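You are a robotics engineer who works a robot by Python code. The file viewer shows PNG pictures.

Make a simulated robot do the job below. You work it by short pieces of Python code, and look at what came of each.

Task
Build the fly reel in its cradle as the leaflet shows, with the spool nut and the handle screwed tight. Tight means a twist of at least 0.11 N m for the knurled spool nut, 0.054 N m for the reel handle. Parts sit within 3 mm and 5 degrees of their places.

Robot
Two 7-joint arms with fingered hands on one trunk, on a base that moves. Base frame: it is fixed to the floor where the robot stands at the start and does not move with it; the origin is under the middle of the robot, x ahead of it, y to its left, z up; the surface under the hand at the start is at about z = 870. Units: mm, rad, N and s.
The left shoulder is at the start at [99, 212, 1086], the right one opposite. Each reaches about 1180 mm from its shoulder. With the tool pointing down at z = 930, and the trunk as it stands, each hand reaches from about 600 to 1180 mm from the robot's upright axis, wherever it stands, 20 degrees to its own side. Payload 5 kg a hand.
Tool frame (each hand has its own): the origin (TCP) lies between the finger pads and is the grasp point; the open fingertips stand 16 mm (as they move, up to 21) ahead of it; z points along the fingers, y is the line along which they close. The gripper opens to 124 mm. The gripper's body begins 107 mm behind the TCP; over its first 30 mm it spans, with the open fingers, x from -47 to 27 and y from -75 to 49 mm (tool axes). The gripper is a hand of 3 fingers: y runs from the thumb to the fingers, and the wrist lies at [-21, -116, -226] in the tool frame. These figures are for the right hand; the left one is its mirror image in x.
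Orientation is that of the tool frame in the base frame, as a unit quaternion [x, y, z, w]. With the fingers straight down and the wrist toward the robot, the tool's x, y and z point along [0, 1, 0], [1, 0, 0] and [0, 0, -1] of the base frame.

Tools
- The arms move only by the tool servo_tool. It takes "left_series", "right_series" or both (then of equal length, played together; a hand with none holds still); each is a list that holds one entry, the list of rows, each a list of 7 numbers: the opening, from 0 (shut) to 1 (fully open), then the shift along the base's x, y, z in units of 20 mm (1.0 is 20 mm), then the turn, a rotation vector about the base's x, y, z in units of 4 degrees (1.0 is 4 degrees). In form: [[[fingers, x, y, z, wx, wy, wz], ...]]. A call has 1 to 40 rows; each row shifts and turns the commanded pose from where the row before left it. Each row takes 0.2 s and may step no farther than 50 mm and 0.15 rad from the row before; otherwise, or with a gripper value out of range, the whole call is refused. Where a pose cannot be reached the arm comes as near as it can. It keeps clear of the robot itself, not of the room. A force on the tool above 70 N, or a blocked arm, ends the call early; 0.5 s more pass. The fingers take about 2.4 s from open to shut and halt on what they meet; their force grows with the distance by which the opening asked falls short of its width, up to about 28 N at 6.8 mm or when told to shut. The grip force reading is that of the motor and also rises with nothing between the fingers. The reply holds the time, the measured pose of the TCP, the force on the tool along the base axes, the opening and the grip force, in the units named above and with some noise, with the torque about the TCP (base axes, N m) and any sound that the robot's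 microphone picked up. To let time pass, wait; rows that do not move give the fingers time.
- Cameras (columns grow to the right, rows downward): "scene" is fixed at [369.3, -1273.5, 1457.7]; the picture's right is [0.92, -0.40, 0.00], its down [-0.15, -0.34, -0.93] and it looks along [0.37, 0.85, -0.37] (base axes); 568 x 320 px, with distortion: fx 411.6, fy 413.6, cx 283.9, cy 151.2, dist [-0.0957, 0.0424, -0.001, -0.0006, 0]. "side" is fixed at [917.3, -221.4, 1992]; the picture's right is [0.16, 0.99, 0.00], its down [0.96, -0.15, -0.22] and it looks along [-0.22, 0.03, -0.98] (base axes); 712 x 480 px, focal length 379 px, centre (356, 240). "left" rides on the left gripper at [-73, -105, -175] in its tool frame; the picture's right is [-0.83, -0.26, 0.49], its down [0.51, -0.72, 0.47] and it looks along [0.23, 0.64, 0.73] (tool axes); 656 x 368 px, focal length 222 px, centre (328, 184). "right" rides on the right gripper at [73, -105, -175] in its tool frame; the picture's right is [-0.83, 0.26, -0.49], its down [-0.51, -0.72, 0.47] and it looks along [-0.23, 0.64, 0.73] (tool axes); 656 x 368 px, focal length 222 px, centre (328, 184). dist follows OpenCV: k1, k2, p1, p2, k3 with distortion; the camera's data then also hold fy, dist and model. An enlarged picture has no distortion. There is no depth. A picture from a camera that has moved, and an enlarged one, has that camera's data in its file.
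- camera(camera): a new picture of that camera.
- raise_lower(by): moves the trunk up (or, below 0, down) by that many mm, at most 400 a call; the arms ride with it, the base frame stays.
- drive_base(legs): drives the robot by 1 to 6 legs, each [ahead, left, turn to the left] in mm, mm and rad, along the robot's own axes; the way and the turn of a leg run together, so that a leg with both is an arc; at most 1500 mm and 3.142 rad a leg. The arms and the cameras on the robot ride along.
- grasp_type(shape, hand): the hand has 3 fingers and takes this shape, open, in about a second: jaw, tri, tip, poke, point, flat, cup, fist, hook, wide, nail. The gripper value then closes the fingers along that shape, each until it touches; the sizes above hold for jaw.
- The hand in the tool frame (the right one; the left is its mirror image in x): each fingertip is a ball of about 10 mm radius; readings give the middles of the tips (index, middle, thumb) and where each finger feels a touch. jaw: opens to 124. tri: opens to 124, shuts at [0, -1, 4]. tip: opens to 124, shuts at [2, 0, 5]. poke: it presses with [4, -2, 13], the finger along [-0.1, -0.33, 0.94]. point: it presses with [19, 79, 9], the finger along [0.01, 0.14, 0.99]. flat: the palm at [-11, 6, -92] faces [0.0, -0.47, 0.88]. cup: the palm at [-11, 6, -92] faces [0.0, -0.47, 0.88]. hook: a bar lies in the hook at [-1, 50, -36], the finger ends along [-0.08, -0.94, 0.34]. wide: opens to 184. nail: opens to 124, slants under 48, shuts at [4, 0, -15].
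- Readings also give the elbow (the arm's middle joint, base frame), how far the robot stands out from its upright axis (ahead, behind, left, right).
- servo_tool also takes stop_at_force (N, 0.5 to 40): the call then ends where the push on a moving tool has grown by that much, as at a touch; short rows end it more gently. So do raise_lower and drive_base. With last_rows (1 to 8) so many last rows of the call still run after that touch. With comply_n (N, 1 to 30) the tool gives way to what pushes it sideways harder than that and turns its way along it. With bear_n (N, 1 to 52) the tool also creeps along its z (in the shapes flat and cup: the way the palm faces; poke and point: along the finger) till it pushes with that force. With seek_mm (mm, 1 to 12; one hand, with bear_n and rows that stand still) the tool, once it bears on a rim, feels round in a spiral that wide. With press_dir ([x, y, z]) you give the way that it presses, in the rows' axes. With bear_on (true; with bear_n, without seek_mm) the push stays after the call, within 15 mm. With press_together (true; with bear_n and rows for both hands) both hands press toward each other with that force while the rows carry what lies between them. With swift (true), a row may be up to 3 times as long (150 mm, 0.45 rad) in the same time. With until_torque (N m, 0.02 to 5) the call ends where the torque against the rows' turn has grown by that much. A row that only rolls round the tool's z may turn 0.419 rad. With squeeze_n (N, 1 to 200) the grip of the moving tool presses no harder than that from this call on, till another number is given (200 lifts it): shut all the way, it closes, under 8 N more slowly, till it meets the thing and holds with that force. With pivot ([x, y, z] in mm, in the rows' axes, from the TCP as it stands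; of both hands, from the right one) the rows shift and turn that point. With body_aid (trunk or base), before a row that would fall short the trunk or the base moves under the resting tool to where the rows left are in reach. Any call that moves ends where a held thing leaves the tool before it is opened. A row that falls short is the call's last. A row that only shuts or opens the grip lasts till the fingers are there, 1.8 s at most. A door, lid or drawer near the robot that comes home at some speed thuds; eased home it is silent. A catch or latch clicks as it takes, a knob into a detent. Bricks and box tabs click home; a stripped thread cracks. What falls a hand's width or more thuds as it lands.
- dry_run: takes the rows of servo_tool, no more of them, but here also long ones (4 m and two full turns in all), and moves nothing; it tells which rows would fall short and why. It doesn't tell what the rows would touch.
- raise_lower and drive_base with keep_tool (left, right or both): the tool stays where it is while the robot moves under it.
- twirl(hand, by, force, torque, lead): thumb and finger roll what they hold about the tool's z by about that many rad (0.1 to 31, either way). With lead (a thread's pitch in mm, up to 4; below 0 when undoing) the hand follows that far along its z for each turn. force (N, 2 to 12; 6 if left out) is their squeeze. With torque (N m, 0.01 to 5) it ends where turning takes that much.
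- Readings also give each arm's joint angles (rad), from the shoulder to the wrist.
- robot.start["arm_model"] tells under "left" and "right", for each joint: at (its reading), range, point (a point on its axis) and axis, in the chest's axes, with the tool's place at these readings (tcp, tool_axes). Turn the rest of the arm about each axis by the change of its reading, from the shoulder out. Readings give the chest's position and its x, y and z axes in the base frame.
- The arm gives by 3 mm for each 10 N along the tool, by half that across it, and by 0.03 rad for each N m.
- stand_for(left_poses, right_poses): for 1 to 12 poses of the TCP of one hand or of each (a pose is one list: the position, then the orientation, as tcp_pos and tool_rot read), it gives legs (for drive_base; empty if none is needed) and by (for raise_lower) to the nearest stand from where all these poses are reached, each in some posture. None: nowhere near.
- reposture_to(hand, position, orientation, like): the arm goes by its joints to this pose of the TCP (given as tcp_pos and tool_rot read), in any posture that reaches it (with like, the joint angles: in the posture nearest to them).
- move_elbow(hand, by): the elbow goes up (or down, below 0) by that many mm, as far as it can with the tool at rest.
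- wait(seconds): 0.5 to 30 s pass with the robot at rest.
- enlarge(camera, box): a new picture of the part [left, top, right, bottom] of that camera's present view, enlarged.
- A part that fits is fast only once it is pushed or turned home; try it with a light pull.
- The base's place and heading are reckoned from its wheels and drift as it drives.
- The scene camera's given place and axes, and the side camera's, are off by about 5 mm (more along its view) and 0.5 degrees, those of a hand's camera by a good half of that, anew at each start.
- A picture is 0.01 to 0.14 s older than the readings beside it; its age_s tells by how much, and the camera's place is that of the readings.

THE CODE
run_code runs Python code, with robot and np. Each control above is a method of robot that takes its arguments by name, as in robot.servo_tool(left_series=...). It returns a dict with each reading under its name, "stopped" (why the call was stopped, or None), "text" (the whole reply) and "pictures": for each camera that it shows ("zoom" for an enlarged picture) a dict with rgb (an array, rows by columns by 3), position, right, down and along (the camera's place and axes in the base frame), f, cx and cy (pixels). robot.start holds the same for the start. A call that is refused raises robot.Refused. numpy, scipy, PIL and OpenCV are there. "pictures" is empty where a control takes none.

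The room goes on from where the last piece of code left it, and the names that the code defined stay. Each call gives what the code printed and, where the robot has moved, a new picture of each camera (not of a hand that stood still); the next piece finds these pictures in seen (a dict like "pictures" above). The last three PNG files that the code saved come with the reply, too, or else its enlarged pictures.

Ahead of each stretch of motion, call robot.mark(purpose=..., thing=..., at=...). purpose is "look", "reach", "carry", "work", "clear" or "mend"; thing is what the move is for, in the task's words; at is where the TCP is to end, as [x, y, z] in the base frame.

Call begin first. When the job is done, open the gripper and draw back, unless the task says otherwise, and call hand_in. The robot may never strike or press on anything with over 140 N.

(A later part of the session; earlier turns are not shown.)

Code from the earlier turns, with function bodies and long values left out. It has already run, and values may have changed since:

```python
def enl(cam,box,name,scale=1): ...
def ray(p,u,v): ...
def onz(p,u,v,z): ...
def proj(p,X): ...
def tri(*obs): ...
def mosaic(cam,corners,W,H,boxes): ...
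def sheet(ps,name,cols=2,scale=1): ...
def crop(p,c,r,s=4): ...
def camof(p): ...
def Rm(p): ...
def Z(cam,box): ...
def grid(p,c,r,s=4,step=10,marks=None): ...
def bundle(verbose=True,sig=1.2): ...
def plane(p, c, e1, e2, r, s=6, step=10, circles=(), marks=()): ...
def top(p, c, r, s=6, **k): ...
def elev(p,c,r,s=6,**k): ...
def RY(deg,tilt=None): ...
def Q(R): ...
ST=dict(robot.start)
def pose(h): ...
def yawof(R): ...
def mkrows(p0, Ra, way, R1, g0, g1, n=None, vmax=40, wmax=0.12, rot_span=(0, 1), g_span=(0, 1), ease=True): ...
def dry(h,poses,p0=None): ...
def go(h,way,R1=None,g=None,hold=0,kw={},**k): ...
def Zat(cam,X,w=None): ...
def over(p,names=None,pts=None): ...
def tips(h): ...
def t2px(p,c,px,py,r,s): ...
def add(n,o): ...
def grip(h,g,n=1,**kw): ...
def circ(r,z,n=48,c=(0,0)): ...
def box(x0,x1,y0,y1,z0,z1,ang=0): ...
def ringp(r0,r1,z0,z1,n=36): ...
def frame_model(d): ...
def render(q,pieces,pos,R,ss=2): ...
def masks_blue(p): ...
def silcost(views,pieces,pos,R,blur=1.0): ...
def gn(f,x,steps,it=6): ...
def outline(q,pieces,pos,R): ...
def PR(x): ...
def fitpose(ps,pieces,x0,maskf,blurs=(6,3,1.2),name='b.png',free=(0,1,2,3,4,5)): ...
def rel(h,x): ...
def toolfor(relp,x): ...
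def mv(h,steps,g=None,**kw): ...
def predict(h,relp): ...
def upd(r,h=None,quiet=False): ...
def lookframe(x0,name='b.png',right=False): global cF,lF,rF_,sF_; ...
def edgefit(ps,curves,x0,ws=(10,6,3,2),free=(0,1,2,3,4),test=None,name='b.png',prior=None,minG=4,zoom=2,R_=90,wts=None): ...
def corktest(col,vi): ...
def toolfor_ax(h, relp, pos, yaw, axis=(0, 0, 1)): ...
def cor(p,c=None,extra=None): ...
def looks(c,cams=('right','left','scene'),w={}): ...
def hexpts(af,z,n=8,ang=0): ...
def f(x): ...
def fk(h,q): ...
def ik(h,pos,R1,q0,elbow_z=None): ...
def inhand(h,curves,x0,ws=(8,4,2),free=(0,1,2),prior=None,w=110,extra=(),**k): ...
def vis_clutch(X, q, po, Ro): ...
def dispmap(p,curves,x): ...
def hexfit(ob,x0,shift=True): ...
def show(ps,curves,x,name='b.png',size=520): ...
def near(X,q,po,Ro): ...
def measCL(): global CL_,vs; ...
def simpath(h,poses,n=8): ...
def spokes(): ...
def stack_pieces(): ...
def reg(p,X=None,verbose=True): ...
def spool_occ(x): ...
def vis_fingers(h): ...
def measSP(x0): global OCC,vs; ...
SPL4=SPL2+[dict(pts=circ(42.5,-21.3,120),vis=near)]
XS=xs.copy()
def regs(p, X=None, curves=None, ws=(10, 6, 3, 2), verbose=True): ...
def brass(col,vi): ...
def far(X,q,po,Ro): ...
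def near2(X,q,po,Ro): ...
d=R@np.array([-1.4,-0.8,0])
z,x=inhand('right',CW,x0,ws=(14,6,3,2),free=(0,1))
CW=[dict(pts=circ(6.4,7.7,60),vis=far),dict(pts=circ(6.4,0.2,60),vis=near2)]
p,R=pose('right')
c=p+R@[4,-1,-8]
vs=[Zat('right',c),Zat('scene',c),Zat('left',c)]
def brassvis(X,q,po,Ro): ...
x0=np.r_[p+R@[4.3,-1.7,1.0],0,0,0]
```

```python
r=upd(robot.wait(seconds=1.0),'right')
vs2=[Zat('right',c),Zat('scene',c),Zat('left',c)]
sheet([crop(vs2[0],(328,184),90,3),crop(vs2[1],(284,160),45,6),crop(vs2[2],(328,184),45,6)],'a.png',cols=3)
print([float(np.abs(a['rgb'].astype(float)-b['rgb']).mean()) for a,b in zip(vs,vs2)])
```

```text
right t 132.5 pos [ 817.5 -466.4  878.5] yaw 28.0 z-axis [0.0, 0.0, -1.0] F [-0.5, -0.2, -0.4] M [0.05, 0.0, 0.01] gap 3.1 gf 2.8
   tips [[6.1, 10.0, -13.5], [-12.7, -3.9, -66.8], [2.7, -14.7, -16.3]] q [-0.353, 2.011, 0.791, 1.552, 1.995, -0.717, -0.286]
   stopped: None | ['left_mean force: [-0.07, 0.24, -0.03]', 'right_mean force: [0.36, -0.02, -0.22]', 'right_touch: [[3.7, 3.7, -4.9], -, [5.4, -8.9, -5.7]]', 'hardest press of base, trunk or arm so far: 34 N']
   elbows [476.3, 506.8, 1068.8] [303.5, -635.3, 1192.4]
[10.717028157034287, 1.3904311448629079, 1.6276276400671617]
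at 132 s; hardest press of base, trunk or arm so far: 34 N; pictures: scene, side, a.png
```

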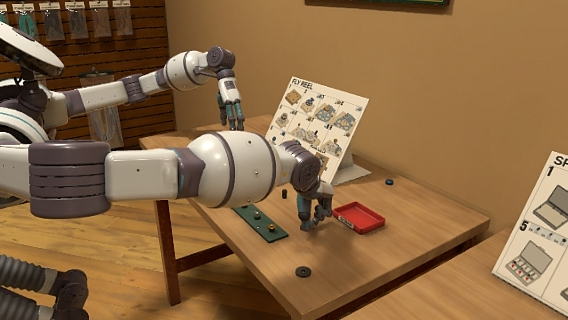

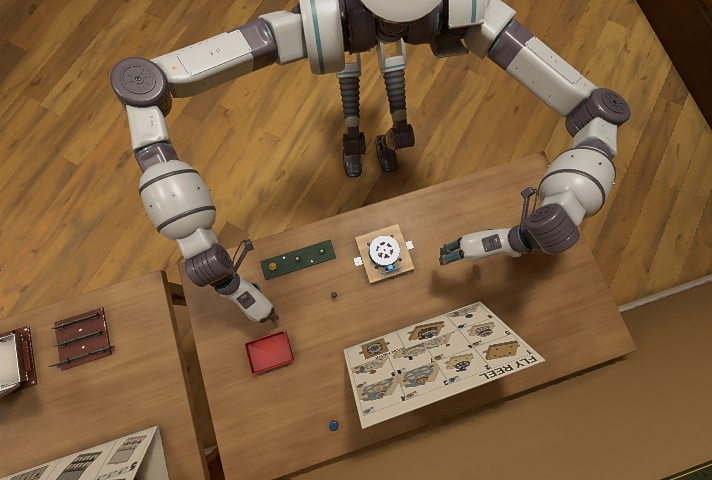

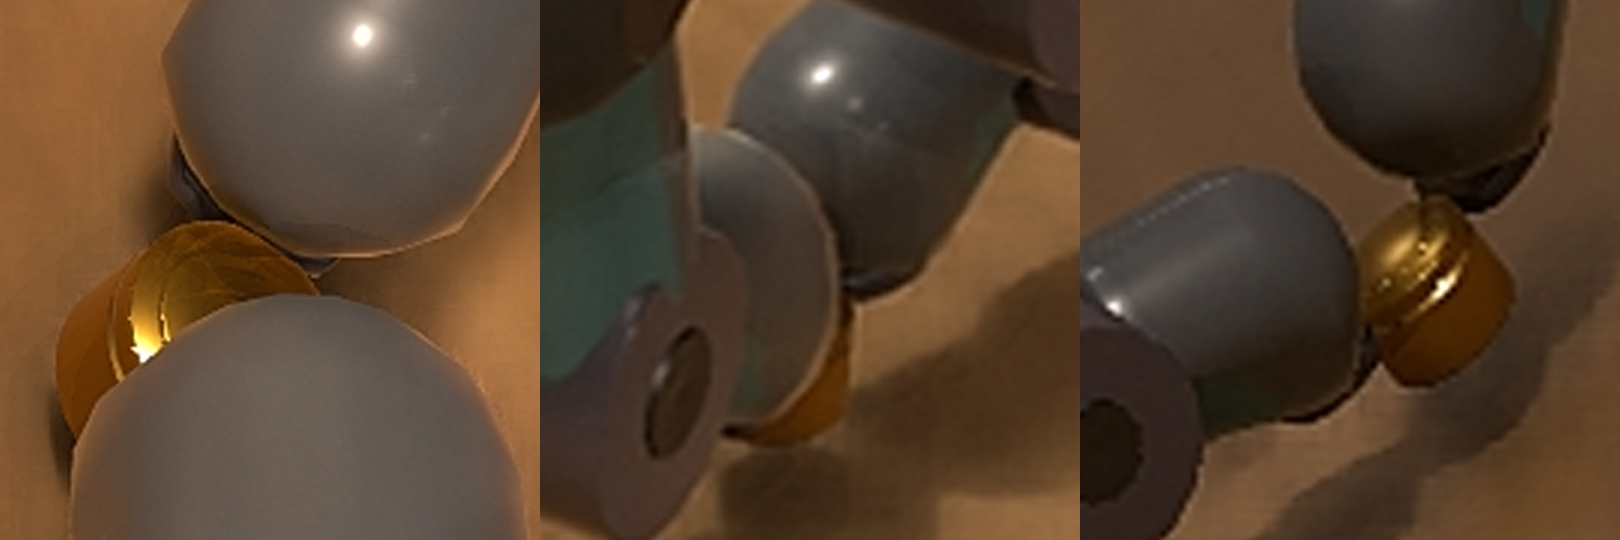

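```python
def Zfix(p):  # same box again
    return p
box_=[290,195,399,256]
a=Z('right',box_);la=Zat('left',c)
r=upd(robot.wait(seconds=2.0),'right')
b=Z('right',box_);lb=Zat('left',c)
sheet([crop(a,(240,190),110,3),crop(b,(240,190),110,3),crop(la,(328,184),40,8),crop(lb,(328,184),40,8)],'a.png')
```

```text
right t 134.5 pos [ 817.5 -466.4  878.5] yaw 28.0 z-axis [0.0, 0.0, -1.0] F [0.4, 0.5, 0.1] M [0.01, 0.01, 0.01] gap 3.1 gf 3.2
   tips [[6.1, 10.0, -13.5], [-12.7, -3.9, -66.8], [2.7, -14.7, -16.3]] q [-0.353, 2.011, 0.791, 1.552, 1.995, -0.717, -0.286]
   stopped: None | ['left_mean force: [0.07, 0.25, -0.05]', 'right_mean force: [-0.15, -0.05, -0.19]', 'right_touch: [[3.8, 3.5, -5.6], -, [4.7, -9.2, -6.7]]', 'hardest press of base, trunk or arm so far: 34 N']
   elbows [476.3, 506.8, 1068.8] [303.5, -635.3, 1192.4]
at 134 s; hardest press of base, trunk or arm so far: 34 N; pictures: scene, side, a.png
```

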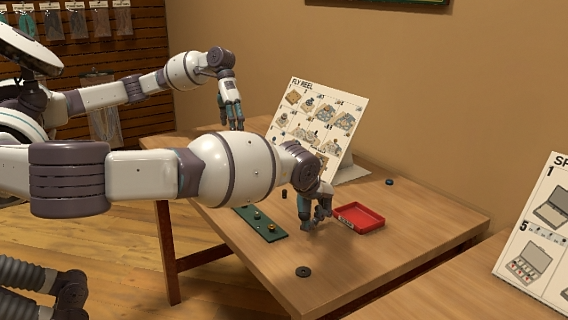

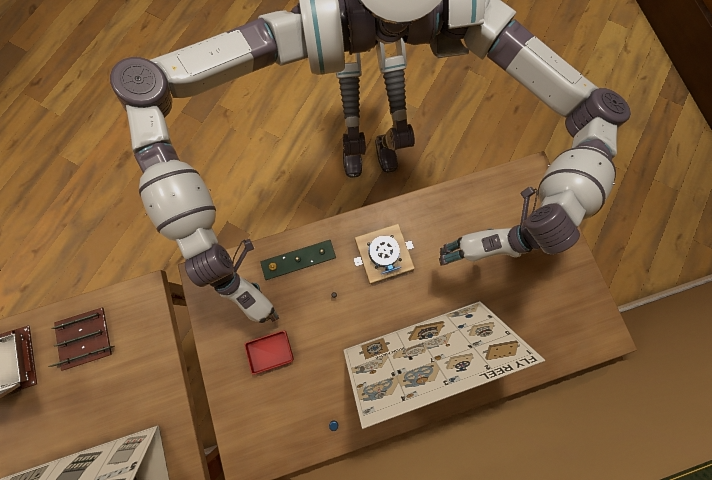

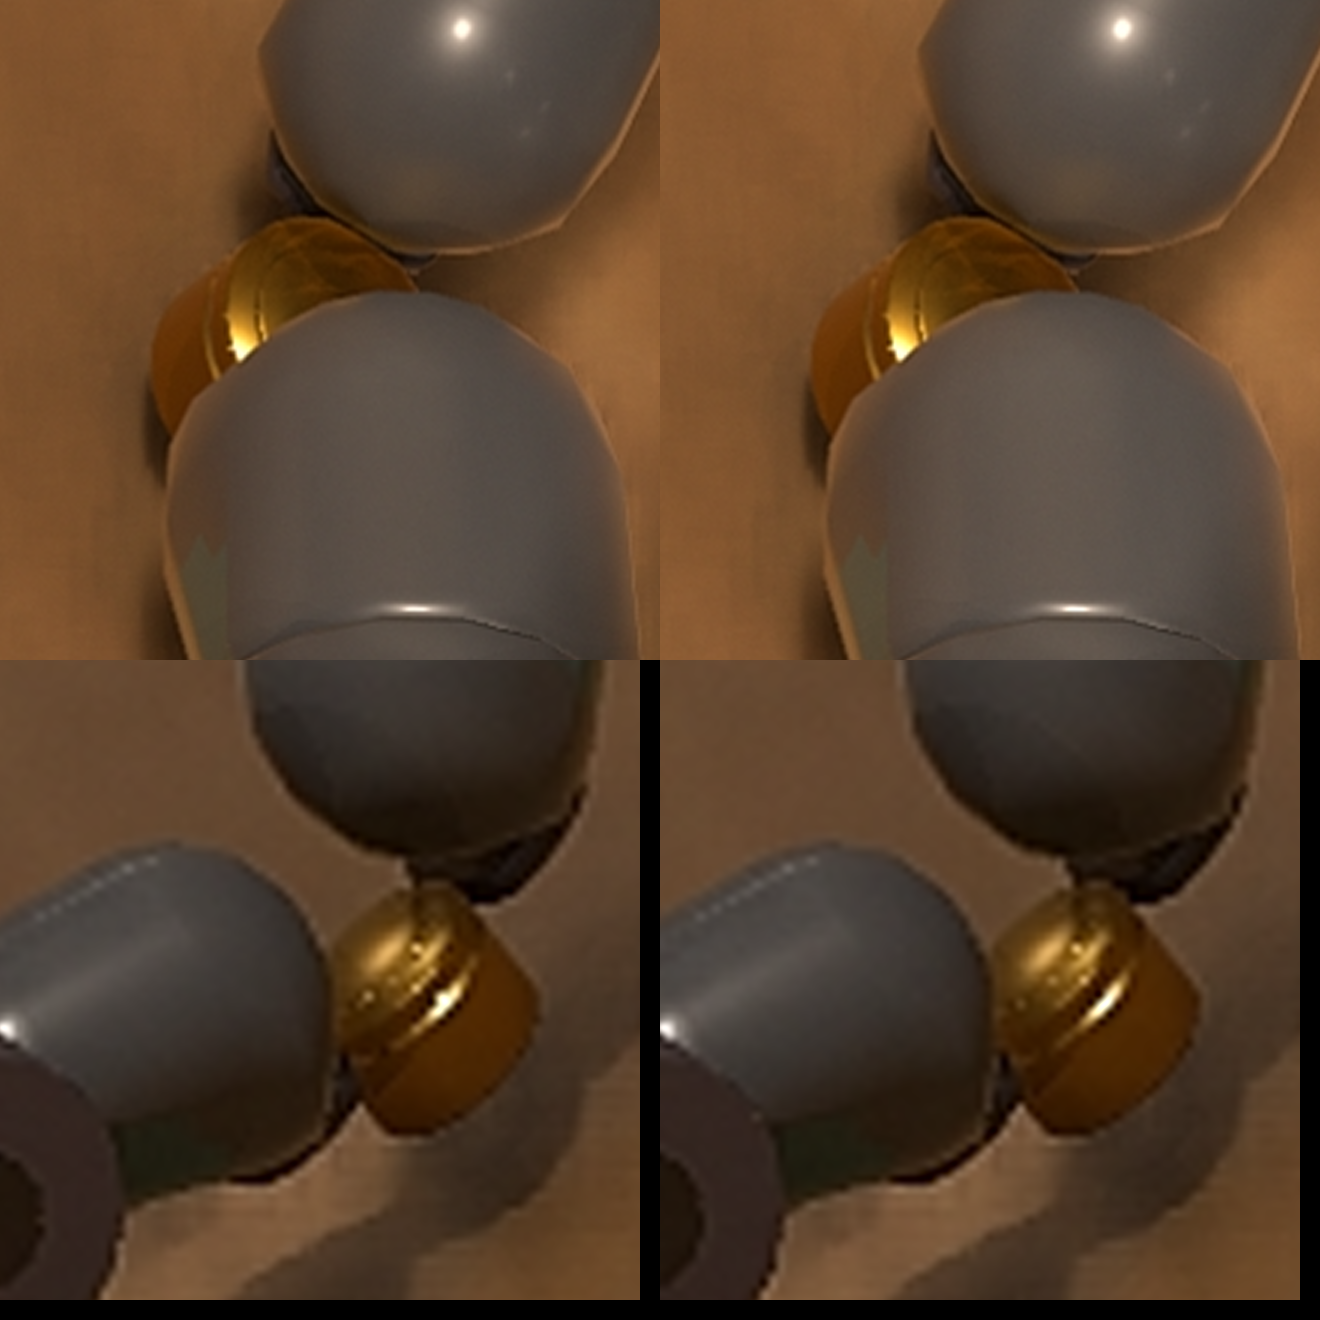

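```python
p,R=pose('right')
CW_=(np.array([4.2,-2.8,1.0]),R.T@np.eye(3))
PIN=np.array([714.16,-72.3,928.8])
pg=PIN+[0,0,5]-R@CW_[0];print(pg)
r=go('right',[[780,-400,895],[745,-260,900],[730,-190,990],pg+[2,-12,45],pg],R,vmax=24,hold=1,kw=dict(squeeze_n=3.5))
x0=predict('right',CW_)
vs=[Zat('right',x0[:3]+[0,-14,-8],150),Zat('left',x0[:3]+[0,-14,-8]),Zat('scene',x0[:3])]
sheet(vs,'a.png')
```

```text
[718.6  -74.69 934.8 ]
right t 139.9 pos [717.4 -75.3 935.7] yaw 28.0 z-axis [-0.001, -0.002, -1.0] F [0.7, -0.1, -0.2] M [0.03, 0.02, 0.02] gap 3.1 gf 2.7
   tips [[6.1, 10.0, -13.5], [-12.7, -3.9, -66.8], [2.7, -14.7, -16.3]] q [-0.265, 2.423, 0.906, 2.063, 1.396, -0.73, 0.942]
   stopped: None | ['right_touch: [[3.6, 4.5, -4.5], -, [3.2, -8.4, -6.4]]', "right joints allow a turn about the tool's z of: [1.222, -1.92]", 'hardest press of base, trunk or arm so far: 34 N']
   elbows [477.0, 508.1, 1066.8] [408.6, -505.3, 1308.8]
at 140 s; hardest press of base, trunk or arm so far: 34 N; pictures: scene, right, side, a.png
```

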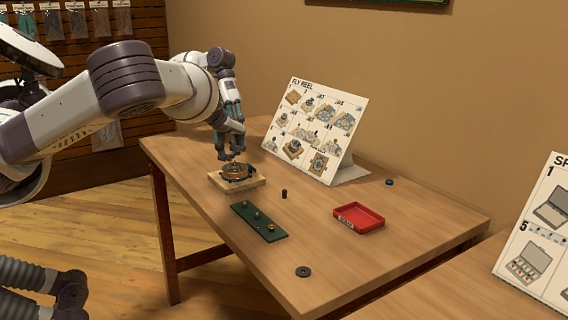

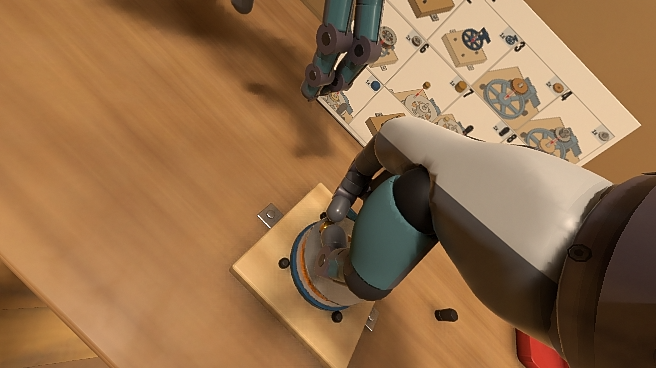

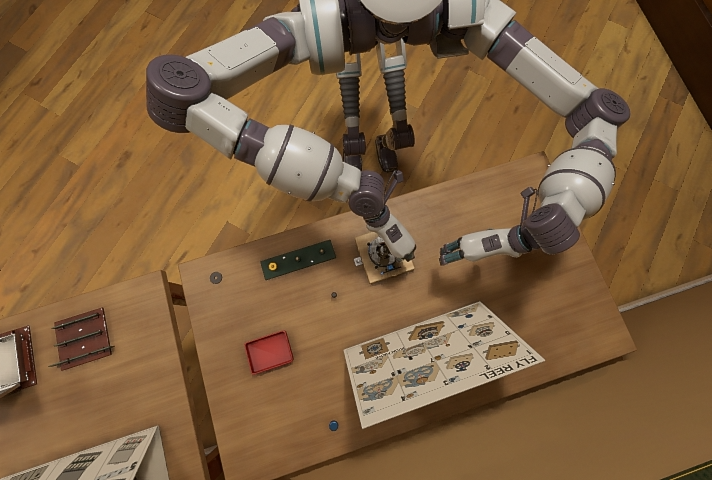

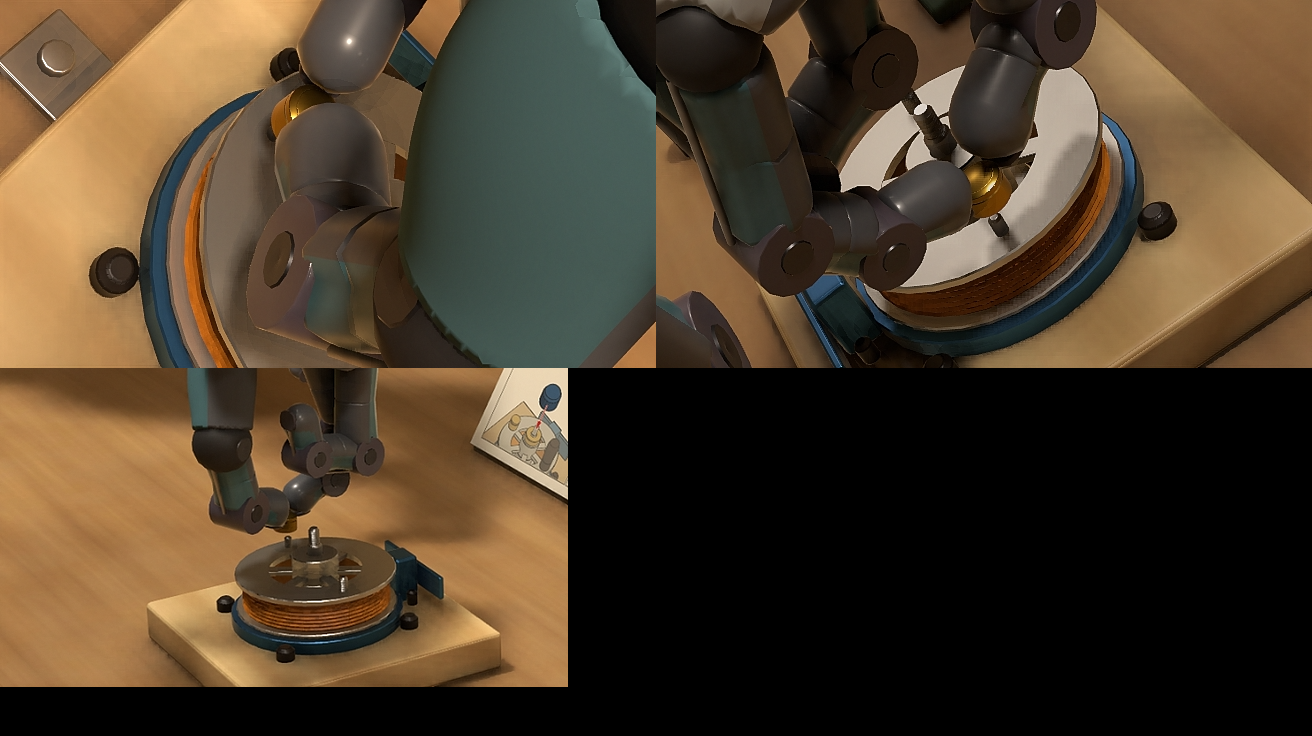

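```python
RIM=[dict(pts=circ(42.5,0,160)),dict(pts=circ(42.5,-21.3,160),vis=near)]
def visr(X,q,po,Ro):
    # not behind the right hand's fingertips, thumb or knuckles (rough capsules)
    p,R=pose('right');t=ST['right_fingertips'];ok=np.ones(len(X),bool)
    caps=[]
    for tp,sg in ((t[0],1),(t[2],-1)):
        tp=np.array(tp);caps+=[(tp,10.5),(tp+[0,sg*8,-4],11),(tp+[0,sg*17,-8],14),(tp+[0,sg*26,-20],15),(tp+[0,sg*32,-34],17),(tp+[0,sg*32,-55],20 if sg>0 else 28),(tp+[0,sg*30,-80],35)]
    d=q['position']-X;d/=np.linalg.norm(d,axis=1)[:,None]
    for c,rad in caps:
        w=p+R@c-X;s=(w*d).sum(1);ok&=~((np.linalg.norm(w-s[:,None]*d,axis=1)<rad)&(s>0))
    return ok
def AND(*fs): return lambda *a: np.all([f(*a) for f in fs if f is not None],0)
SPLr=[dict(c,vis=AND(c.get('vis'),visr)) for c in SPL4]
for v in vs: regs(v,curves=SPLr)
show(vs,SPL4,XS,name='a.png')
sheet([elev(v,PIN+[0,0,5],14,18,step=2,marks=[PIN]) for v in vs],'b.png',cols=3)
```

```text
n [35, 0, 0, 0, 0, 0, 0, 0, 0, 0, 0, 0, 0, 0, 0, 0, 20] med res 0.43
right reg mm [0.1  2.01]
n [72, 26, 16, 10, 4, 4, 0, 0, 0, 0, 2, 1, 4, 2, 0, 0, 45] med res 0.72
left reg mm [ 0.66 -0.52]
n [119, 48, 44, 19, 4, 4, 4, 4, 4, 2, 2, 4, 4, 4, 4, 4, 50] med res 0.73
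scene reg mm [0.44 0.61]
at 140 s; hardest press of base, trunk or arm so far: 34 N; pictures: a.png, b.png
```

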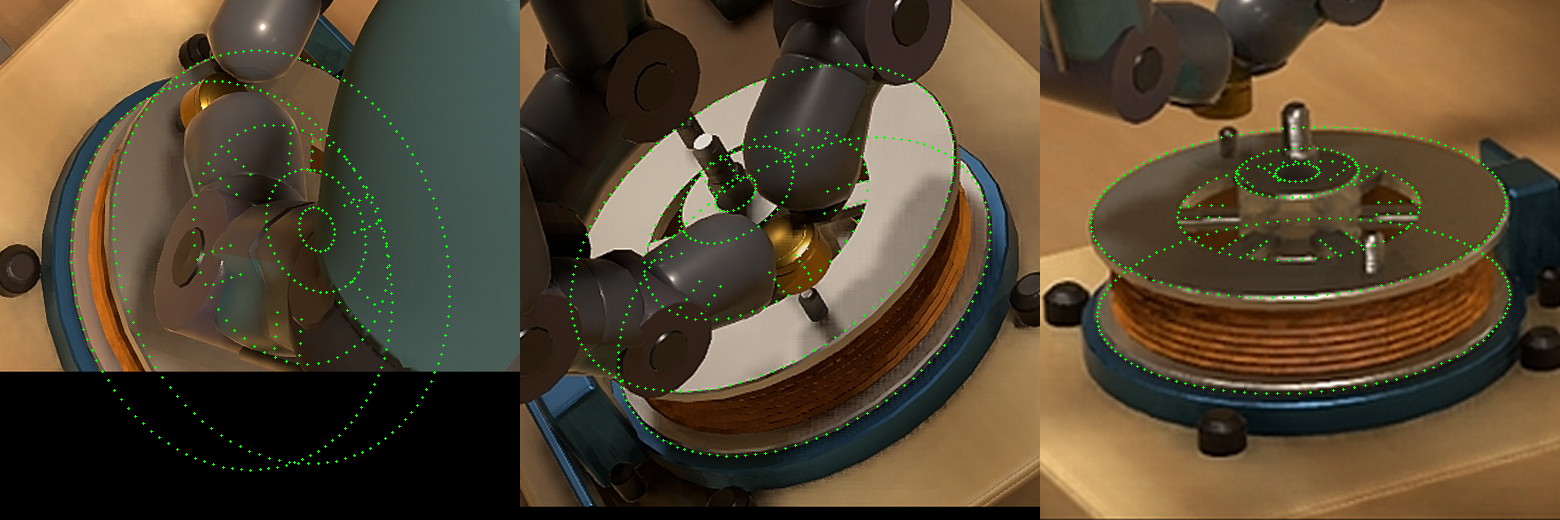

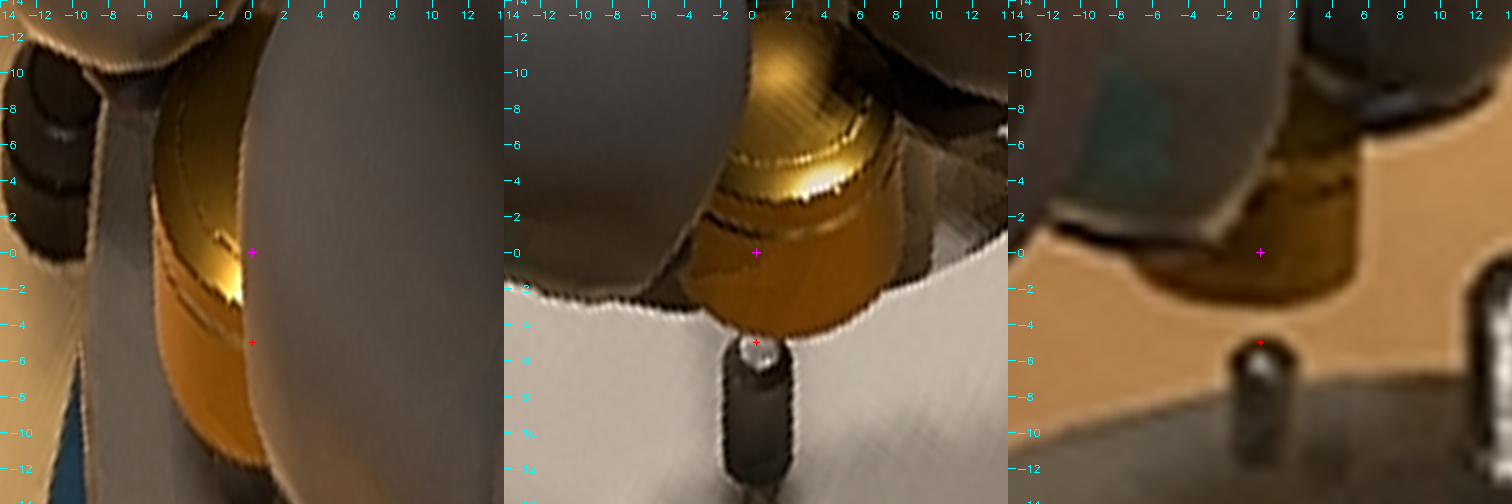

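```python
r=mv('right',[[0.7,0.5,-1.2],[0.6,0.4,-1.5],[0,0,0]])
def look3(c,r_=14,s=18,marks=None,name='b.png',regs_=True):
    global vs
    vs=[Zat('right',c+[0,-10,-4],140),Zat('left',c+[0,-14,-4]),Zat('scene',c)]
    if regs_:
        for v in vs: regs(v,curves=SPLr,verbose=False)
    sheet([elev(v,c,r_,s,step=2,marks=marks or []) for v in vs],name,cols=3)
    for v in vs:
        d=c-cor(v)['position'];el=np.degrees(np.arctan2(-d[2],np.hypot(d[0],d[1])));d[2]=0;d/=np.linalg.norm(d);print(v['cam'],'right dir',np.array([d[1],-d[0]]),'elev %.1f'%el)
look3(PIN,marks=[PIN])
```

```text
right t 140.5 pos [718.3 -75.5 932.8] yaw 28.0 z-axis [0.0, 0.0, -1.0] F [-0.1, -0.3, -0.2] M [0.0, 0.03, 0.01] gap 3.1 gf 2.5
   tips [[6.1, 10.0, -13.5], [-12.7, -3.9, -66.8], [2.7, -14.7, -16.3]] q [-0.269, 2.426, 0.906, 2.058, 1.395, -0.726, 0.942]
   stopped: None | ['right_touch: [[4.6, 4.4, -5.2], -, [4.9, -9.3, -6.1]]', "right joints allow a turn about the tool's z of: [1.047, -1.92]", 'hardest press of base, trunk or arm so far: 34 N']
   elbows [477.0, 508.1, 1066.8] [410.3, -501.9, 1307.4]
n [32, 0, 0, 0, 0, 0, 0, 0, 0, 0, 0, 0, 0, 0, 0, 0, 17] med res 0.39
n [65, 21, 16, 14, 3, 4, 1, 0, 0, 0, 0, 3, 4, 2, 0, 0, 45] med res 0.89
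n [120, 51, 46, 20, 4, 4, 4, 4, 4, 2, 2, 4, 4, 4, 4, 4, 50] med res 0.54
right right dir [-0.11 -0.99] elev 55.0
left right dir [-1.  -0.1] elev 40.8
scene right dir [ 0.96 -0.28] elev 22.9
at 141 s; hardest press of base, trunk or arm so far: 34 N; pictures: scene, side, b.png
```

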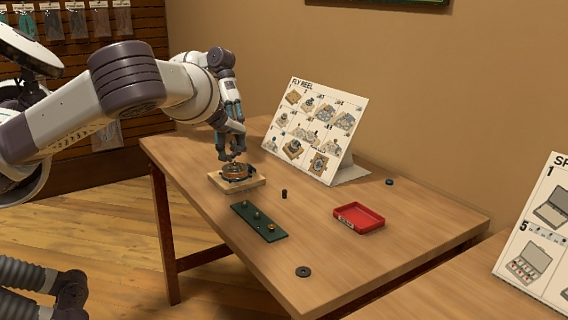

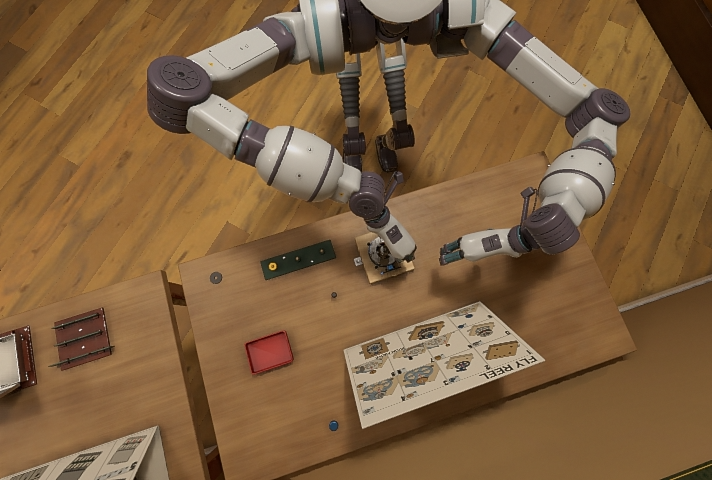

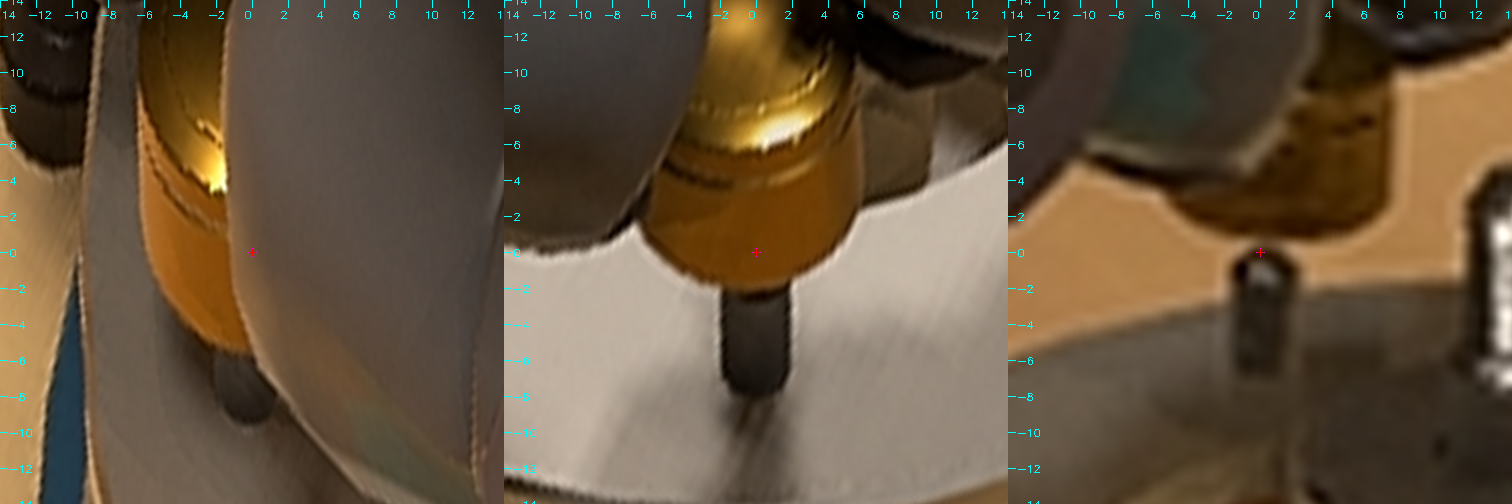

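```python
r=mv('right',[[-0.15,0.3,-1.0],[-0.1,0.2,-1.0],[0,0,-1.0],[0,0,-0.8],[0,0,-0.8]],stop_at_force=2.0)
look3(PIN,marks=[PIN])
```

```text
right t 141.7 pos [719.4 -74.2 927.6] yaw 28.0 z-axis [0.0, 0.0, -1.0] F [0.2, 0.2, -0.2] M [-0.02, 0.04, -0.01] gap 3.1 gf 2.8
   tips [[6.1, 10.0, -13.5], [-12.7, -3.9, -66.8], [2.7, -14.7, -16.3]] q [-0.276, 2.429, 0.902, 2.059, 1.381, -0.721, 0.955]
   stopped: None | ['right_touch: [[4.3, 3.5, -4.7], -, [4.1, -7.7, -6.3]]', "right joints allow a turn about the tool's z of: [1.047, -1.92]", 'hardest press of base, trunk or arm so far: 34 N']
   elbows [477.0, 508.1, 1066.8] [412.8, -502.3, 1306.3]
n [29, 0, 0, 0, 0, 0, 0, 0, 0, 0, 0, 0, 0, 0, 0, 0, 17] med res 0.74
n [52, 26, 29, 15, 4, 4, 4, 4, 0, 0, 0, 4, 0, 0, 0, 0, 45] med res 0.79
n [120, 55, 47, 19, 3, 4, 4, 4, 4, 1, 1, 4, 4, 4, 4, 4, 50] med res 0.76
right right dir [-0.12 -0.99] elev 54.2
left right dir [-1.  -0.1] elev 40.8
scene right dir [ 0.96 -0.28] elev 22.9
at 142 s; hardest press of base, trunk or arm so far: 34 N; pictures: scene, right, side, b.png
```

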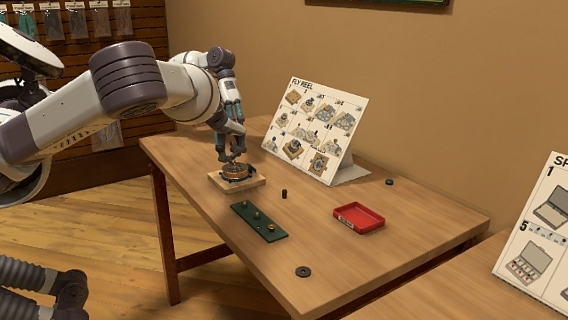

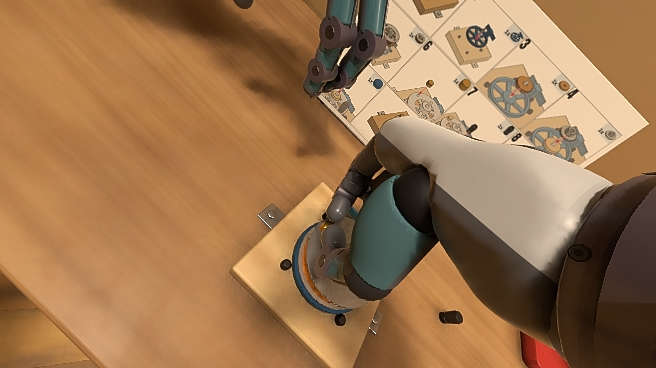

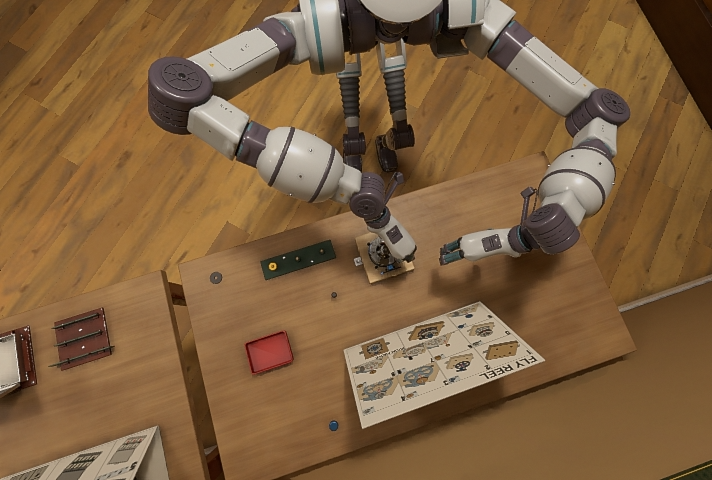

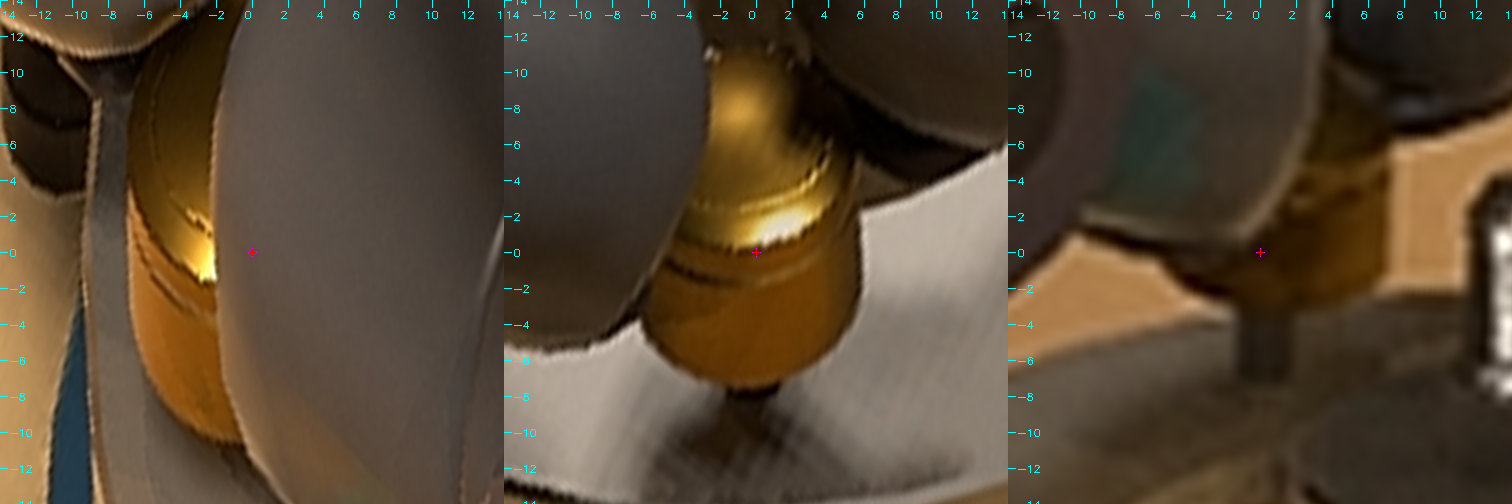

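```python
robot.mark(purpose='work',thing='counterweight',at=[719,-74.5,921])
r=mv('right',[[-0.1,0,-0.8]]*2+[[0,0,-0.8]]*7,stop_at_force=3.0)
look3(PIN,marks=[PIN])
```

```text
right t 144.1 pos [718.4 -73.  923.7] yaw 28.0 z-axis [0.0, 0.0, -1.0] F [0.4, -0.1, 0.6] M [0.02, 0.0, 0.01] gap 3.0 gf 3.3
   tips [[6.0, 9.5, -13.7], [-12.7, -3.9, -66.8], [2.1, -14.5, -15.9]] q [-0.283, 2.429, 0.899, 2.061, 1.365, -0.717, 0.965]
   stopped: stopped in row 9 (right hand): the force on the tool changed by as much as was asked; the commanded pose now lies on the row's line, as far along as the tool got | ['right_touch: [[5.0, 4.4, -6.0], -, [4.3, -8.2, -6.6]]', "right joints allow a turn about the tool's z of: [1.047, -1.92]", 'heard: snap', 'hardest press of base, trunk or arm so far: 34 N', "stopped in row 9 (right hand): the force on the tool changed by as much as was asked; the commanded pose now lies on the row's line, as far along as the tool got"]
   elbows [477.0, 508.1, 1066.8] [412.3, -500.7, 1303.9]
n [27, 0, 0, 0, 0, 0, 0, 0, 0, 0, 0, 0, 0, 0, 0, 0, 17] med res 0.96
n [46, 17, 30, 21, 4, 3, 4, 4, 0, 0, 0, 2, 0, 0, 0, 0, 45] med res 0.88
n [112, 57, 46, 17, 4, 4, 4, 4, 4, 1, 0, 4, 4, 4, 4, 4, 50] med res 0.95
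right right dir [-0.11 -0.99] elev 53.5
left right dir [-1.  -0.1] elev 40.8
scene right dir [ 0.96 -0.28] elev 22.9
at 144 s; hardest press of base, trunk or arm so far: 34 N; pictures: scene, right, side, b.png
```

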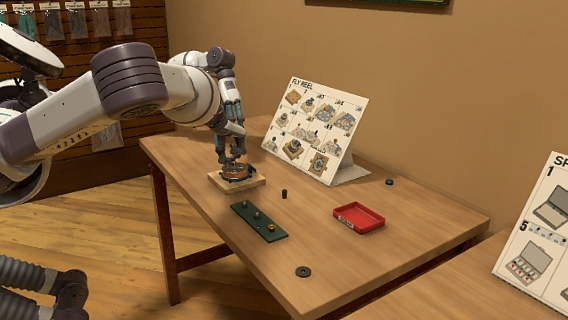

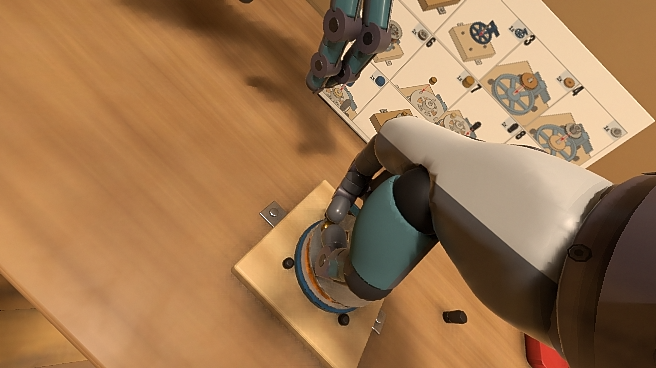

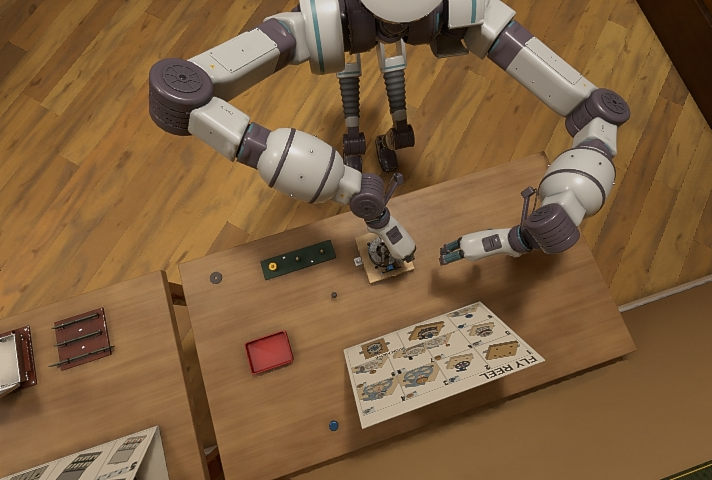

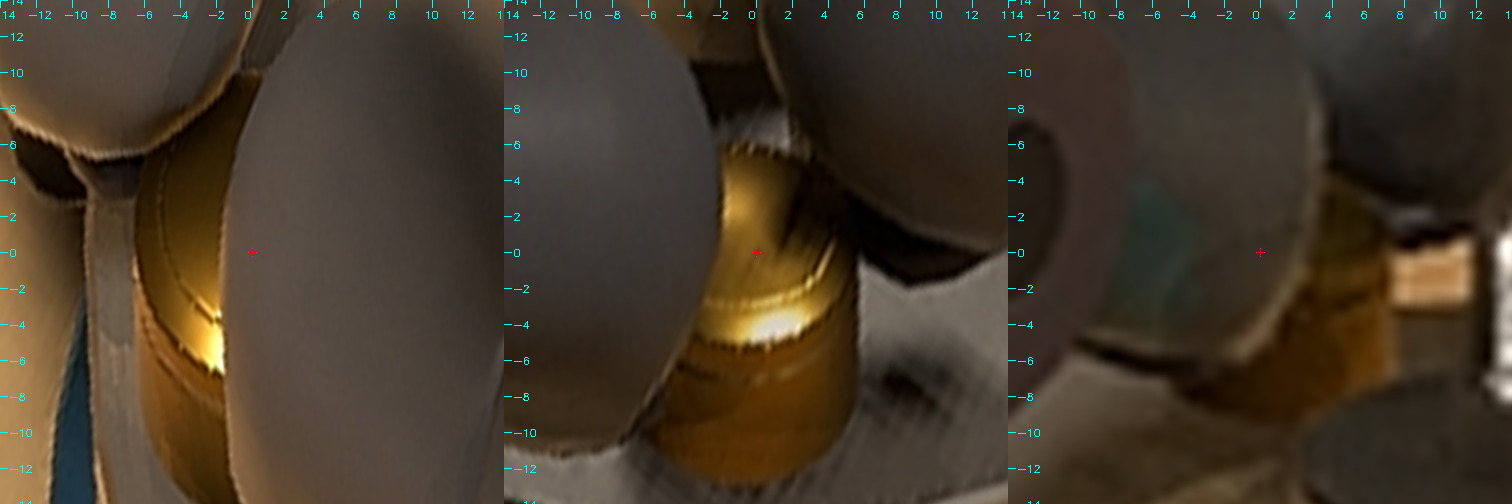

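```python
import inspect
look3(np.array([714.16,-72.3,926.0]),14,18,name='a.png')
H0=np.array([819.6,-269.4,883])
hs=[Zat('scene',H0),Zat('side',H0),Zat('right',H0),Zat('left',H0)]
sheet([elev(v,H0,22,10,step=5) for v in hs],'b.png',cols=4)
full={c:robot.camera(camera=c)['pictures'][c] for c in ['scene','side','left','right']}
sheet(list(full.values()),'c.png')
```

```text
n [27, 0, 0, 0, 0, 0, 0, 0, 0, 0, 0, 0, 0, 0, 0, 0, 17] med res 0.75
n [45, 17, 30, 21, 4, 3, 4, 4, 0, 0, 0, 2, 0, 0, 0, 0, 45] med res 0.74
n [111, 54, 46, 18, 4, 4, 4, 4, 3, 2, 0, 3, 4, 4, 4, 4, 50] med res 0.97
right right dir [-0.11 -0.99] elev 54.0
left right dir [-1.  -0.1] elev 41.2
scene right dir [ 0.96 -0.28] elev 23.0
at 144 s; hardest press of base, trunk or arm so far: 34 N; pictures: a.png, b.png, c.png
```

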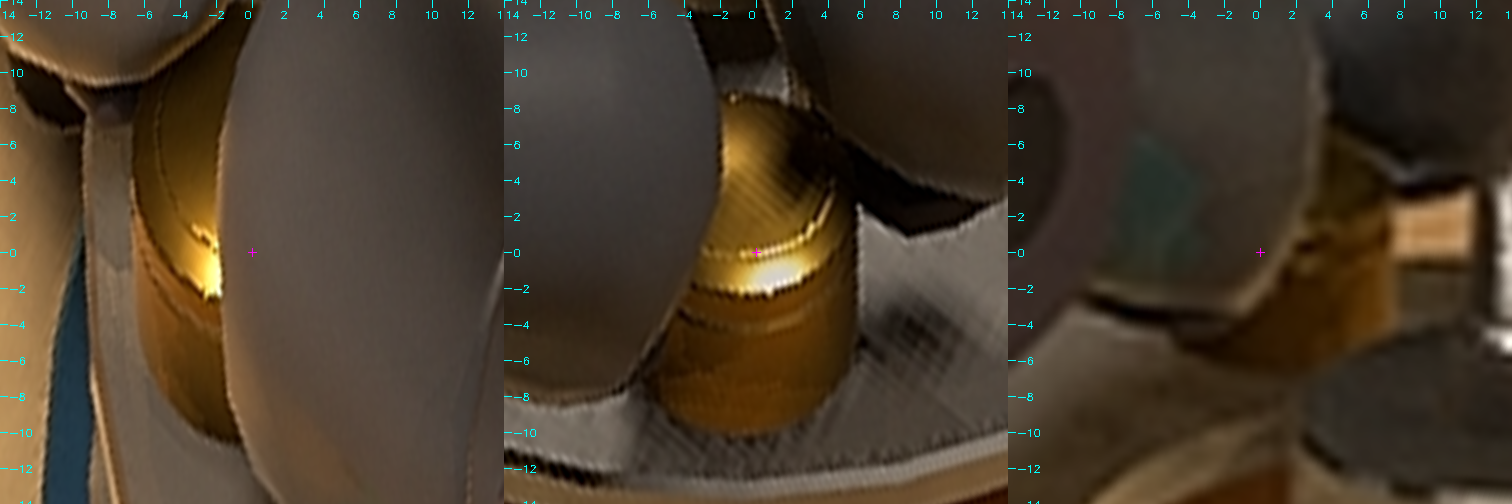

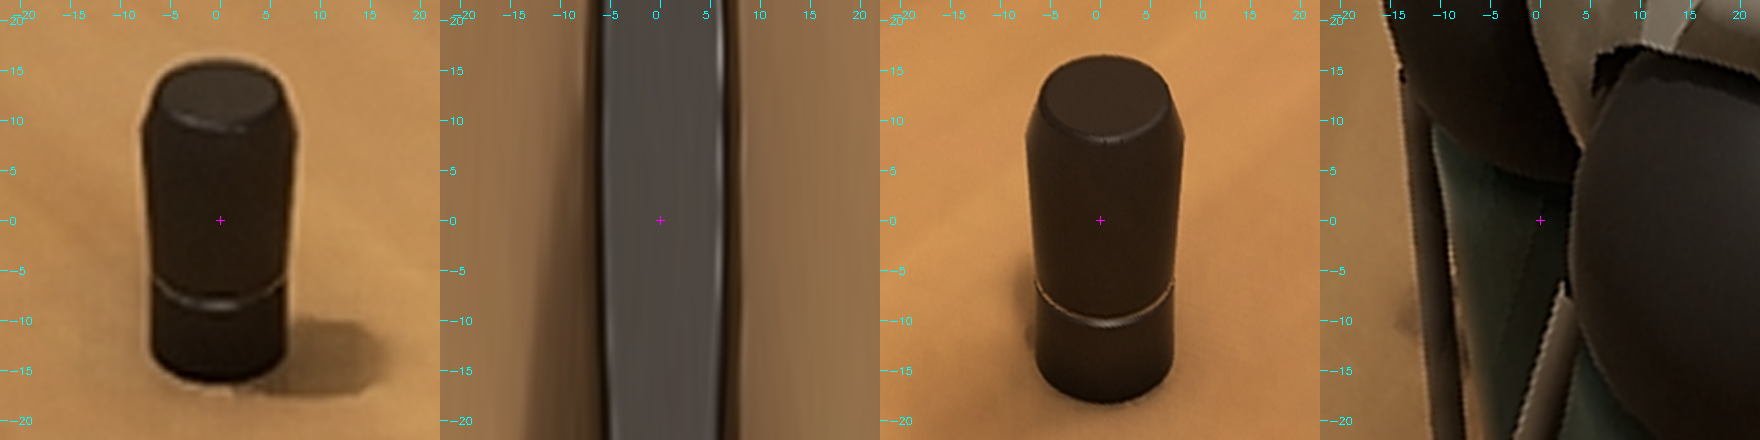

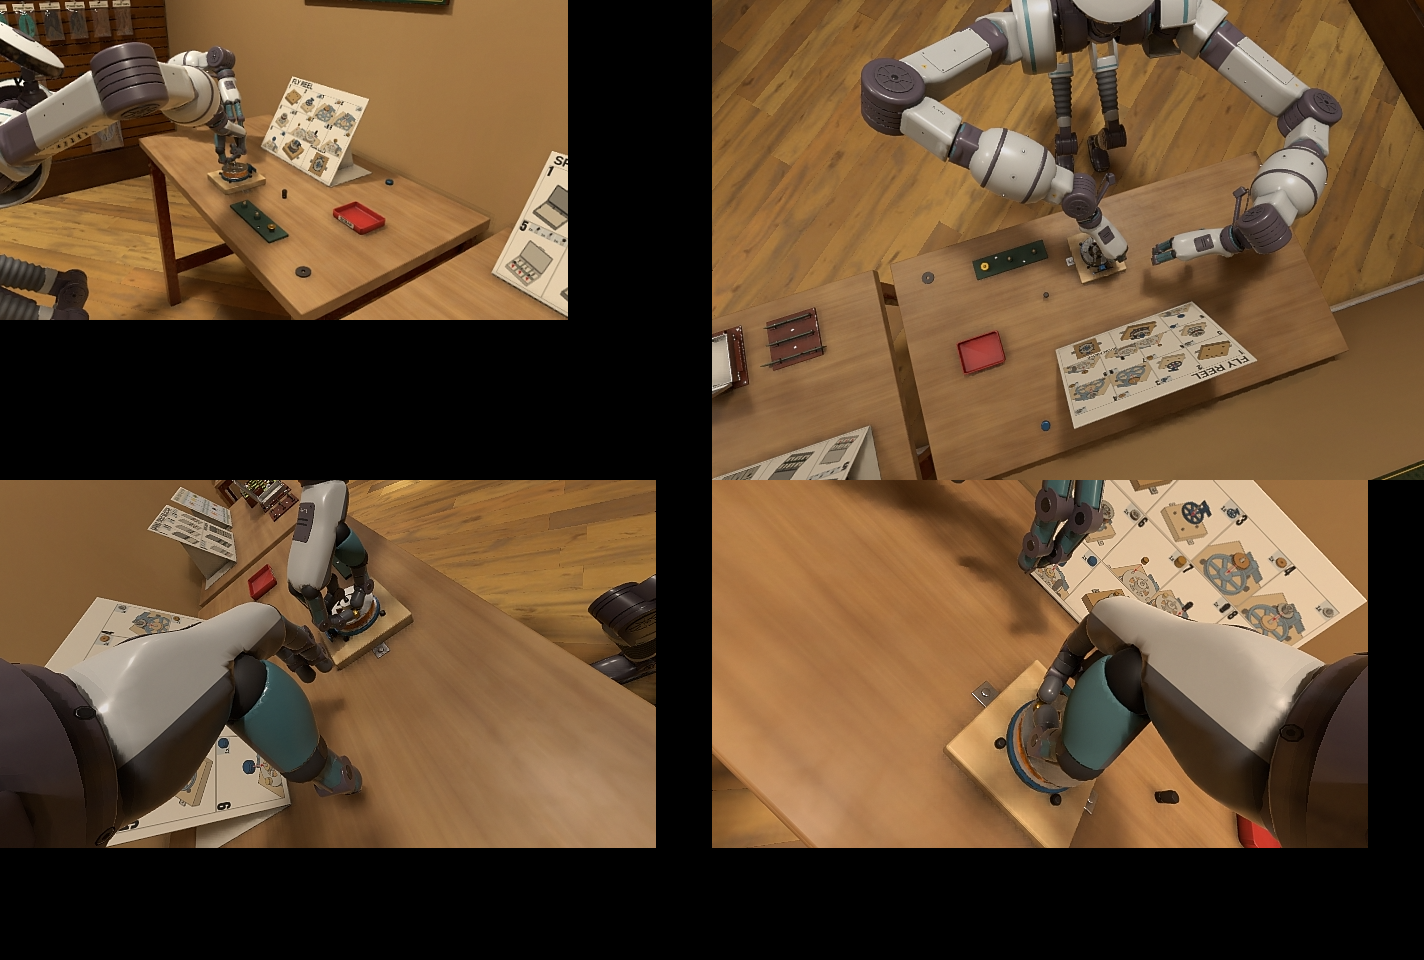

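```python
a=Z('scene',[262,120,362,176]); b=Z('scene',[280,135,350,190]); c=Z('side',[345,315,455,400]); d=Z('side',[410,295,520,380])
sheet([a,b,np.rot90(c['rgb'],2).copy(),np.rot90(d['rgb'],2).copy()],'a.png')
e=Z('left',[150,215,300,365]); f=Z('right',[320,10,500,140]);
sheet([e,f],'b.png')
```

```text
at 144 s; hardest press of base, trunk or arm so far: 34 N; pictures: a.png, b.png
```

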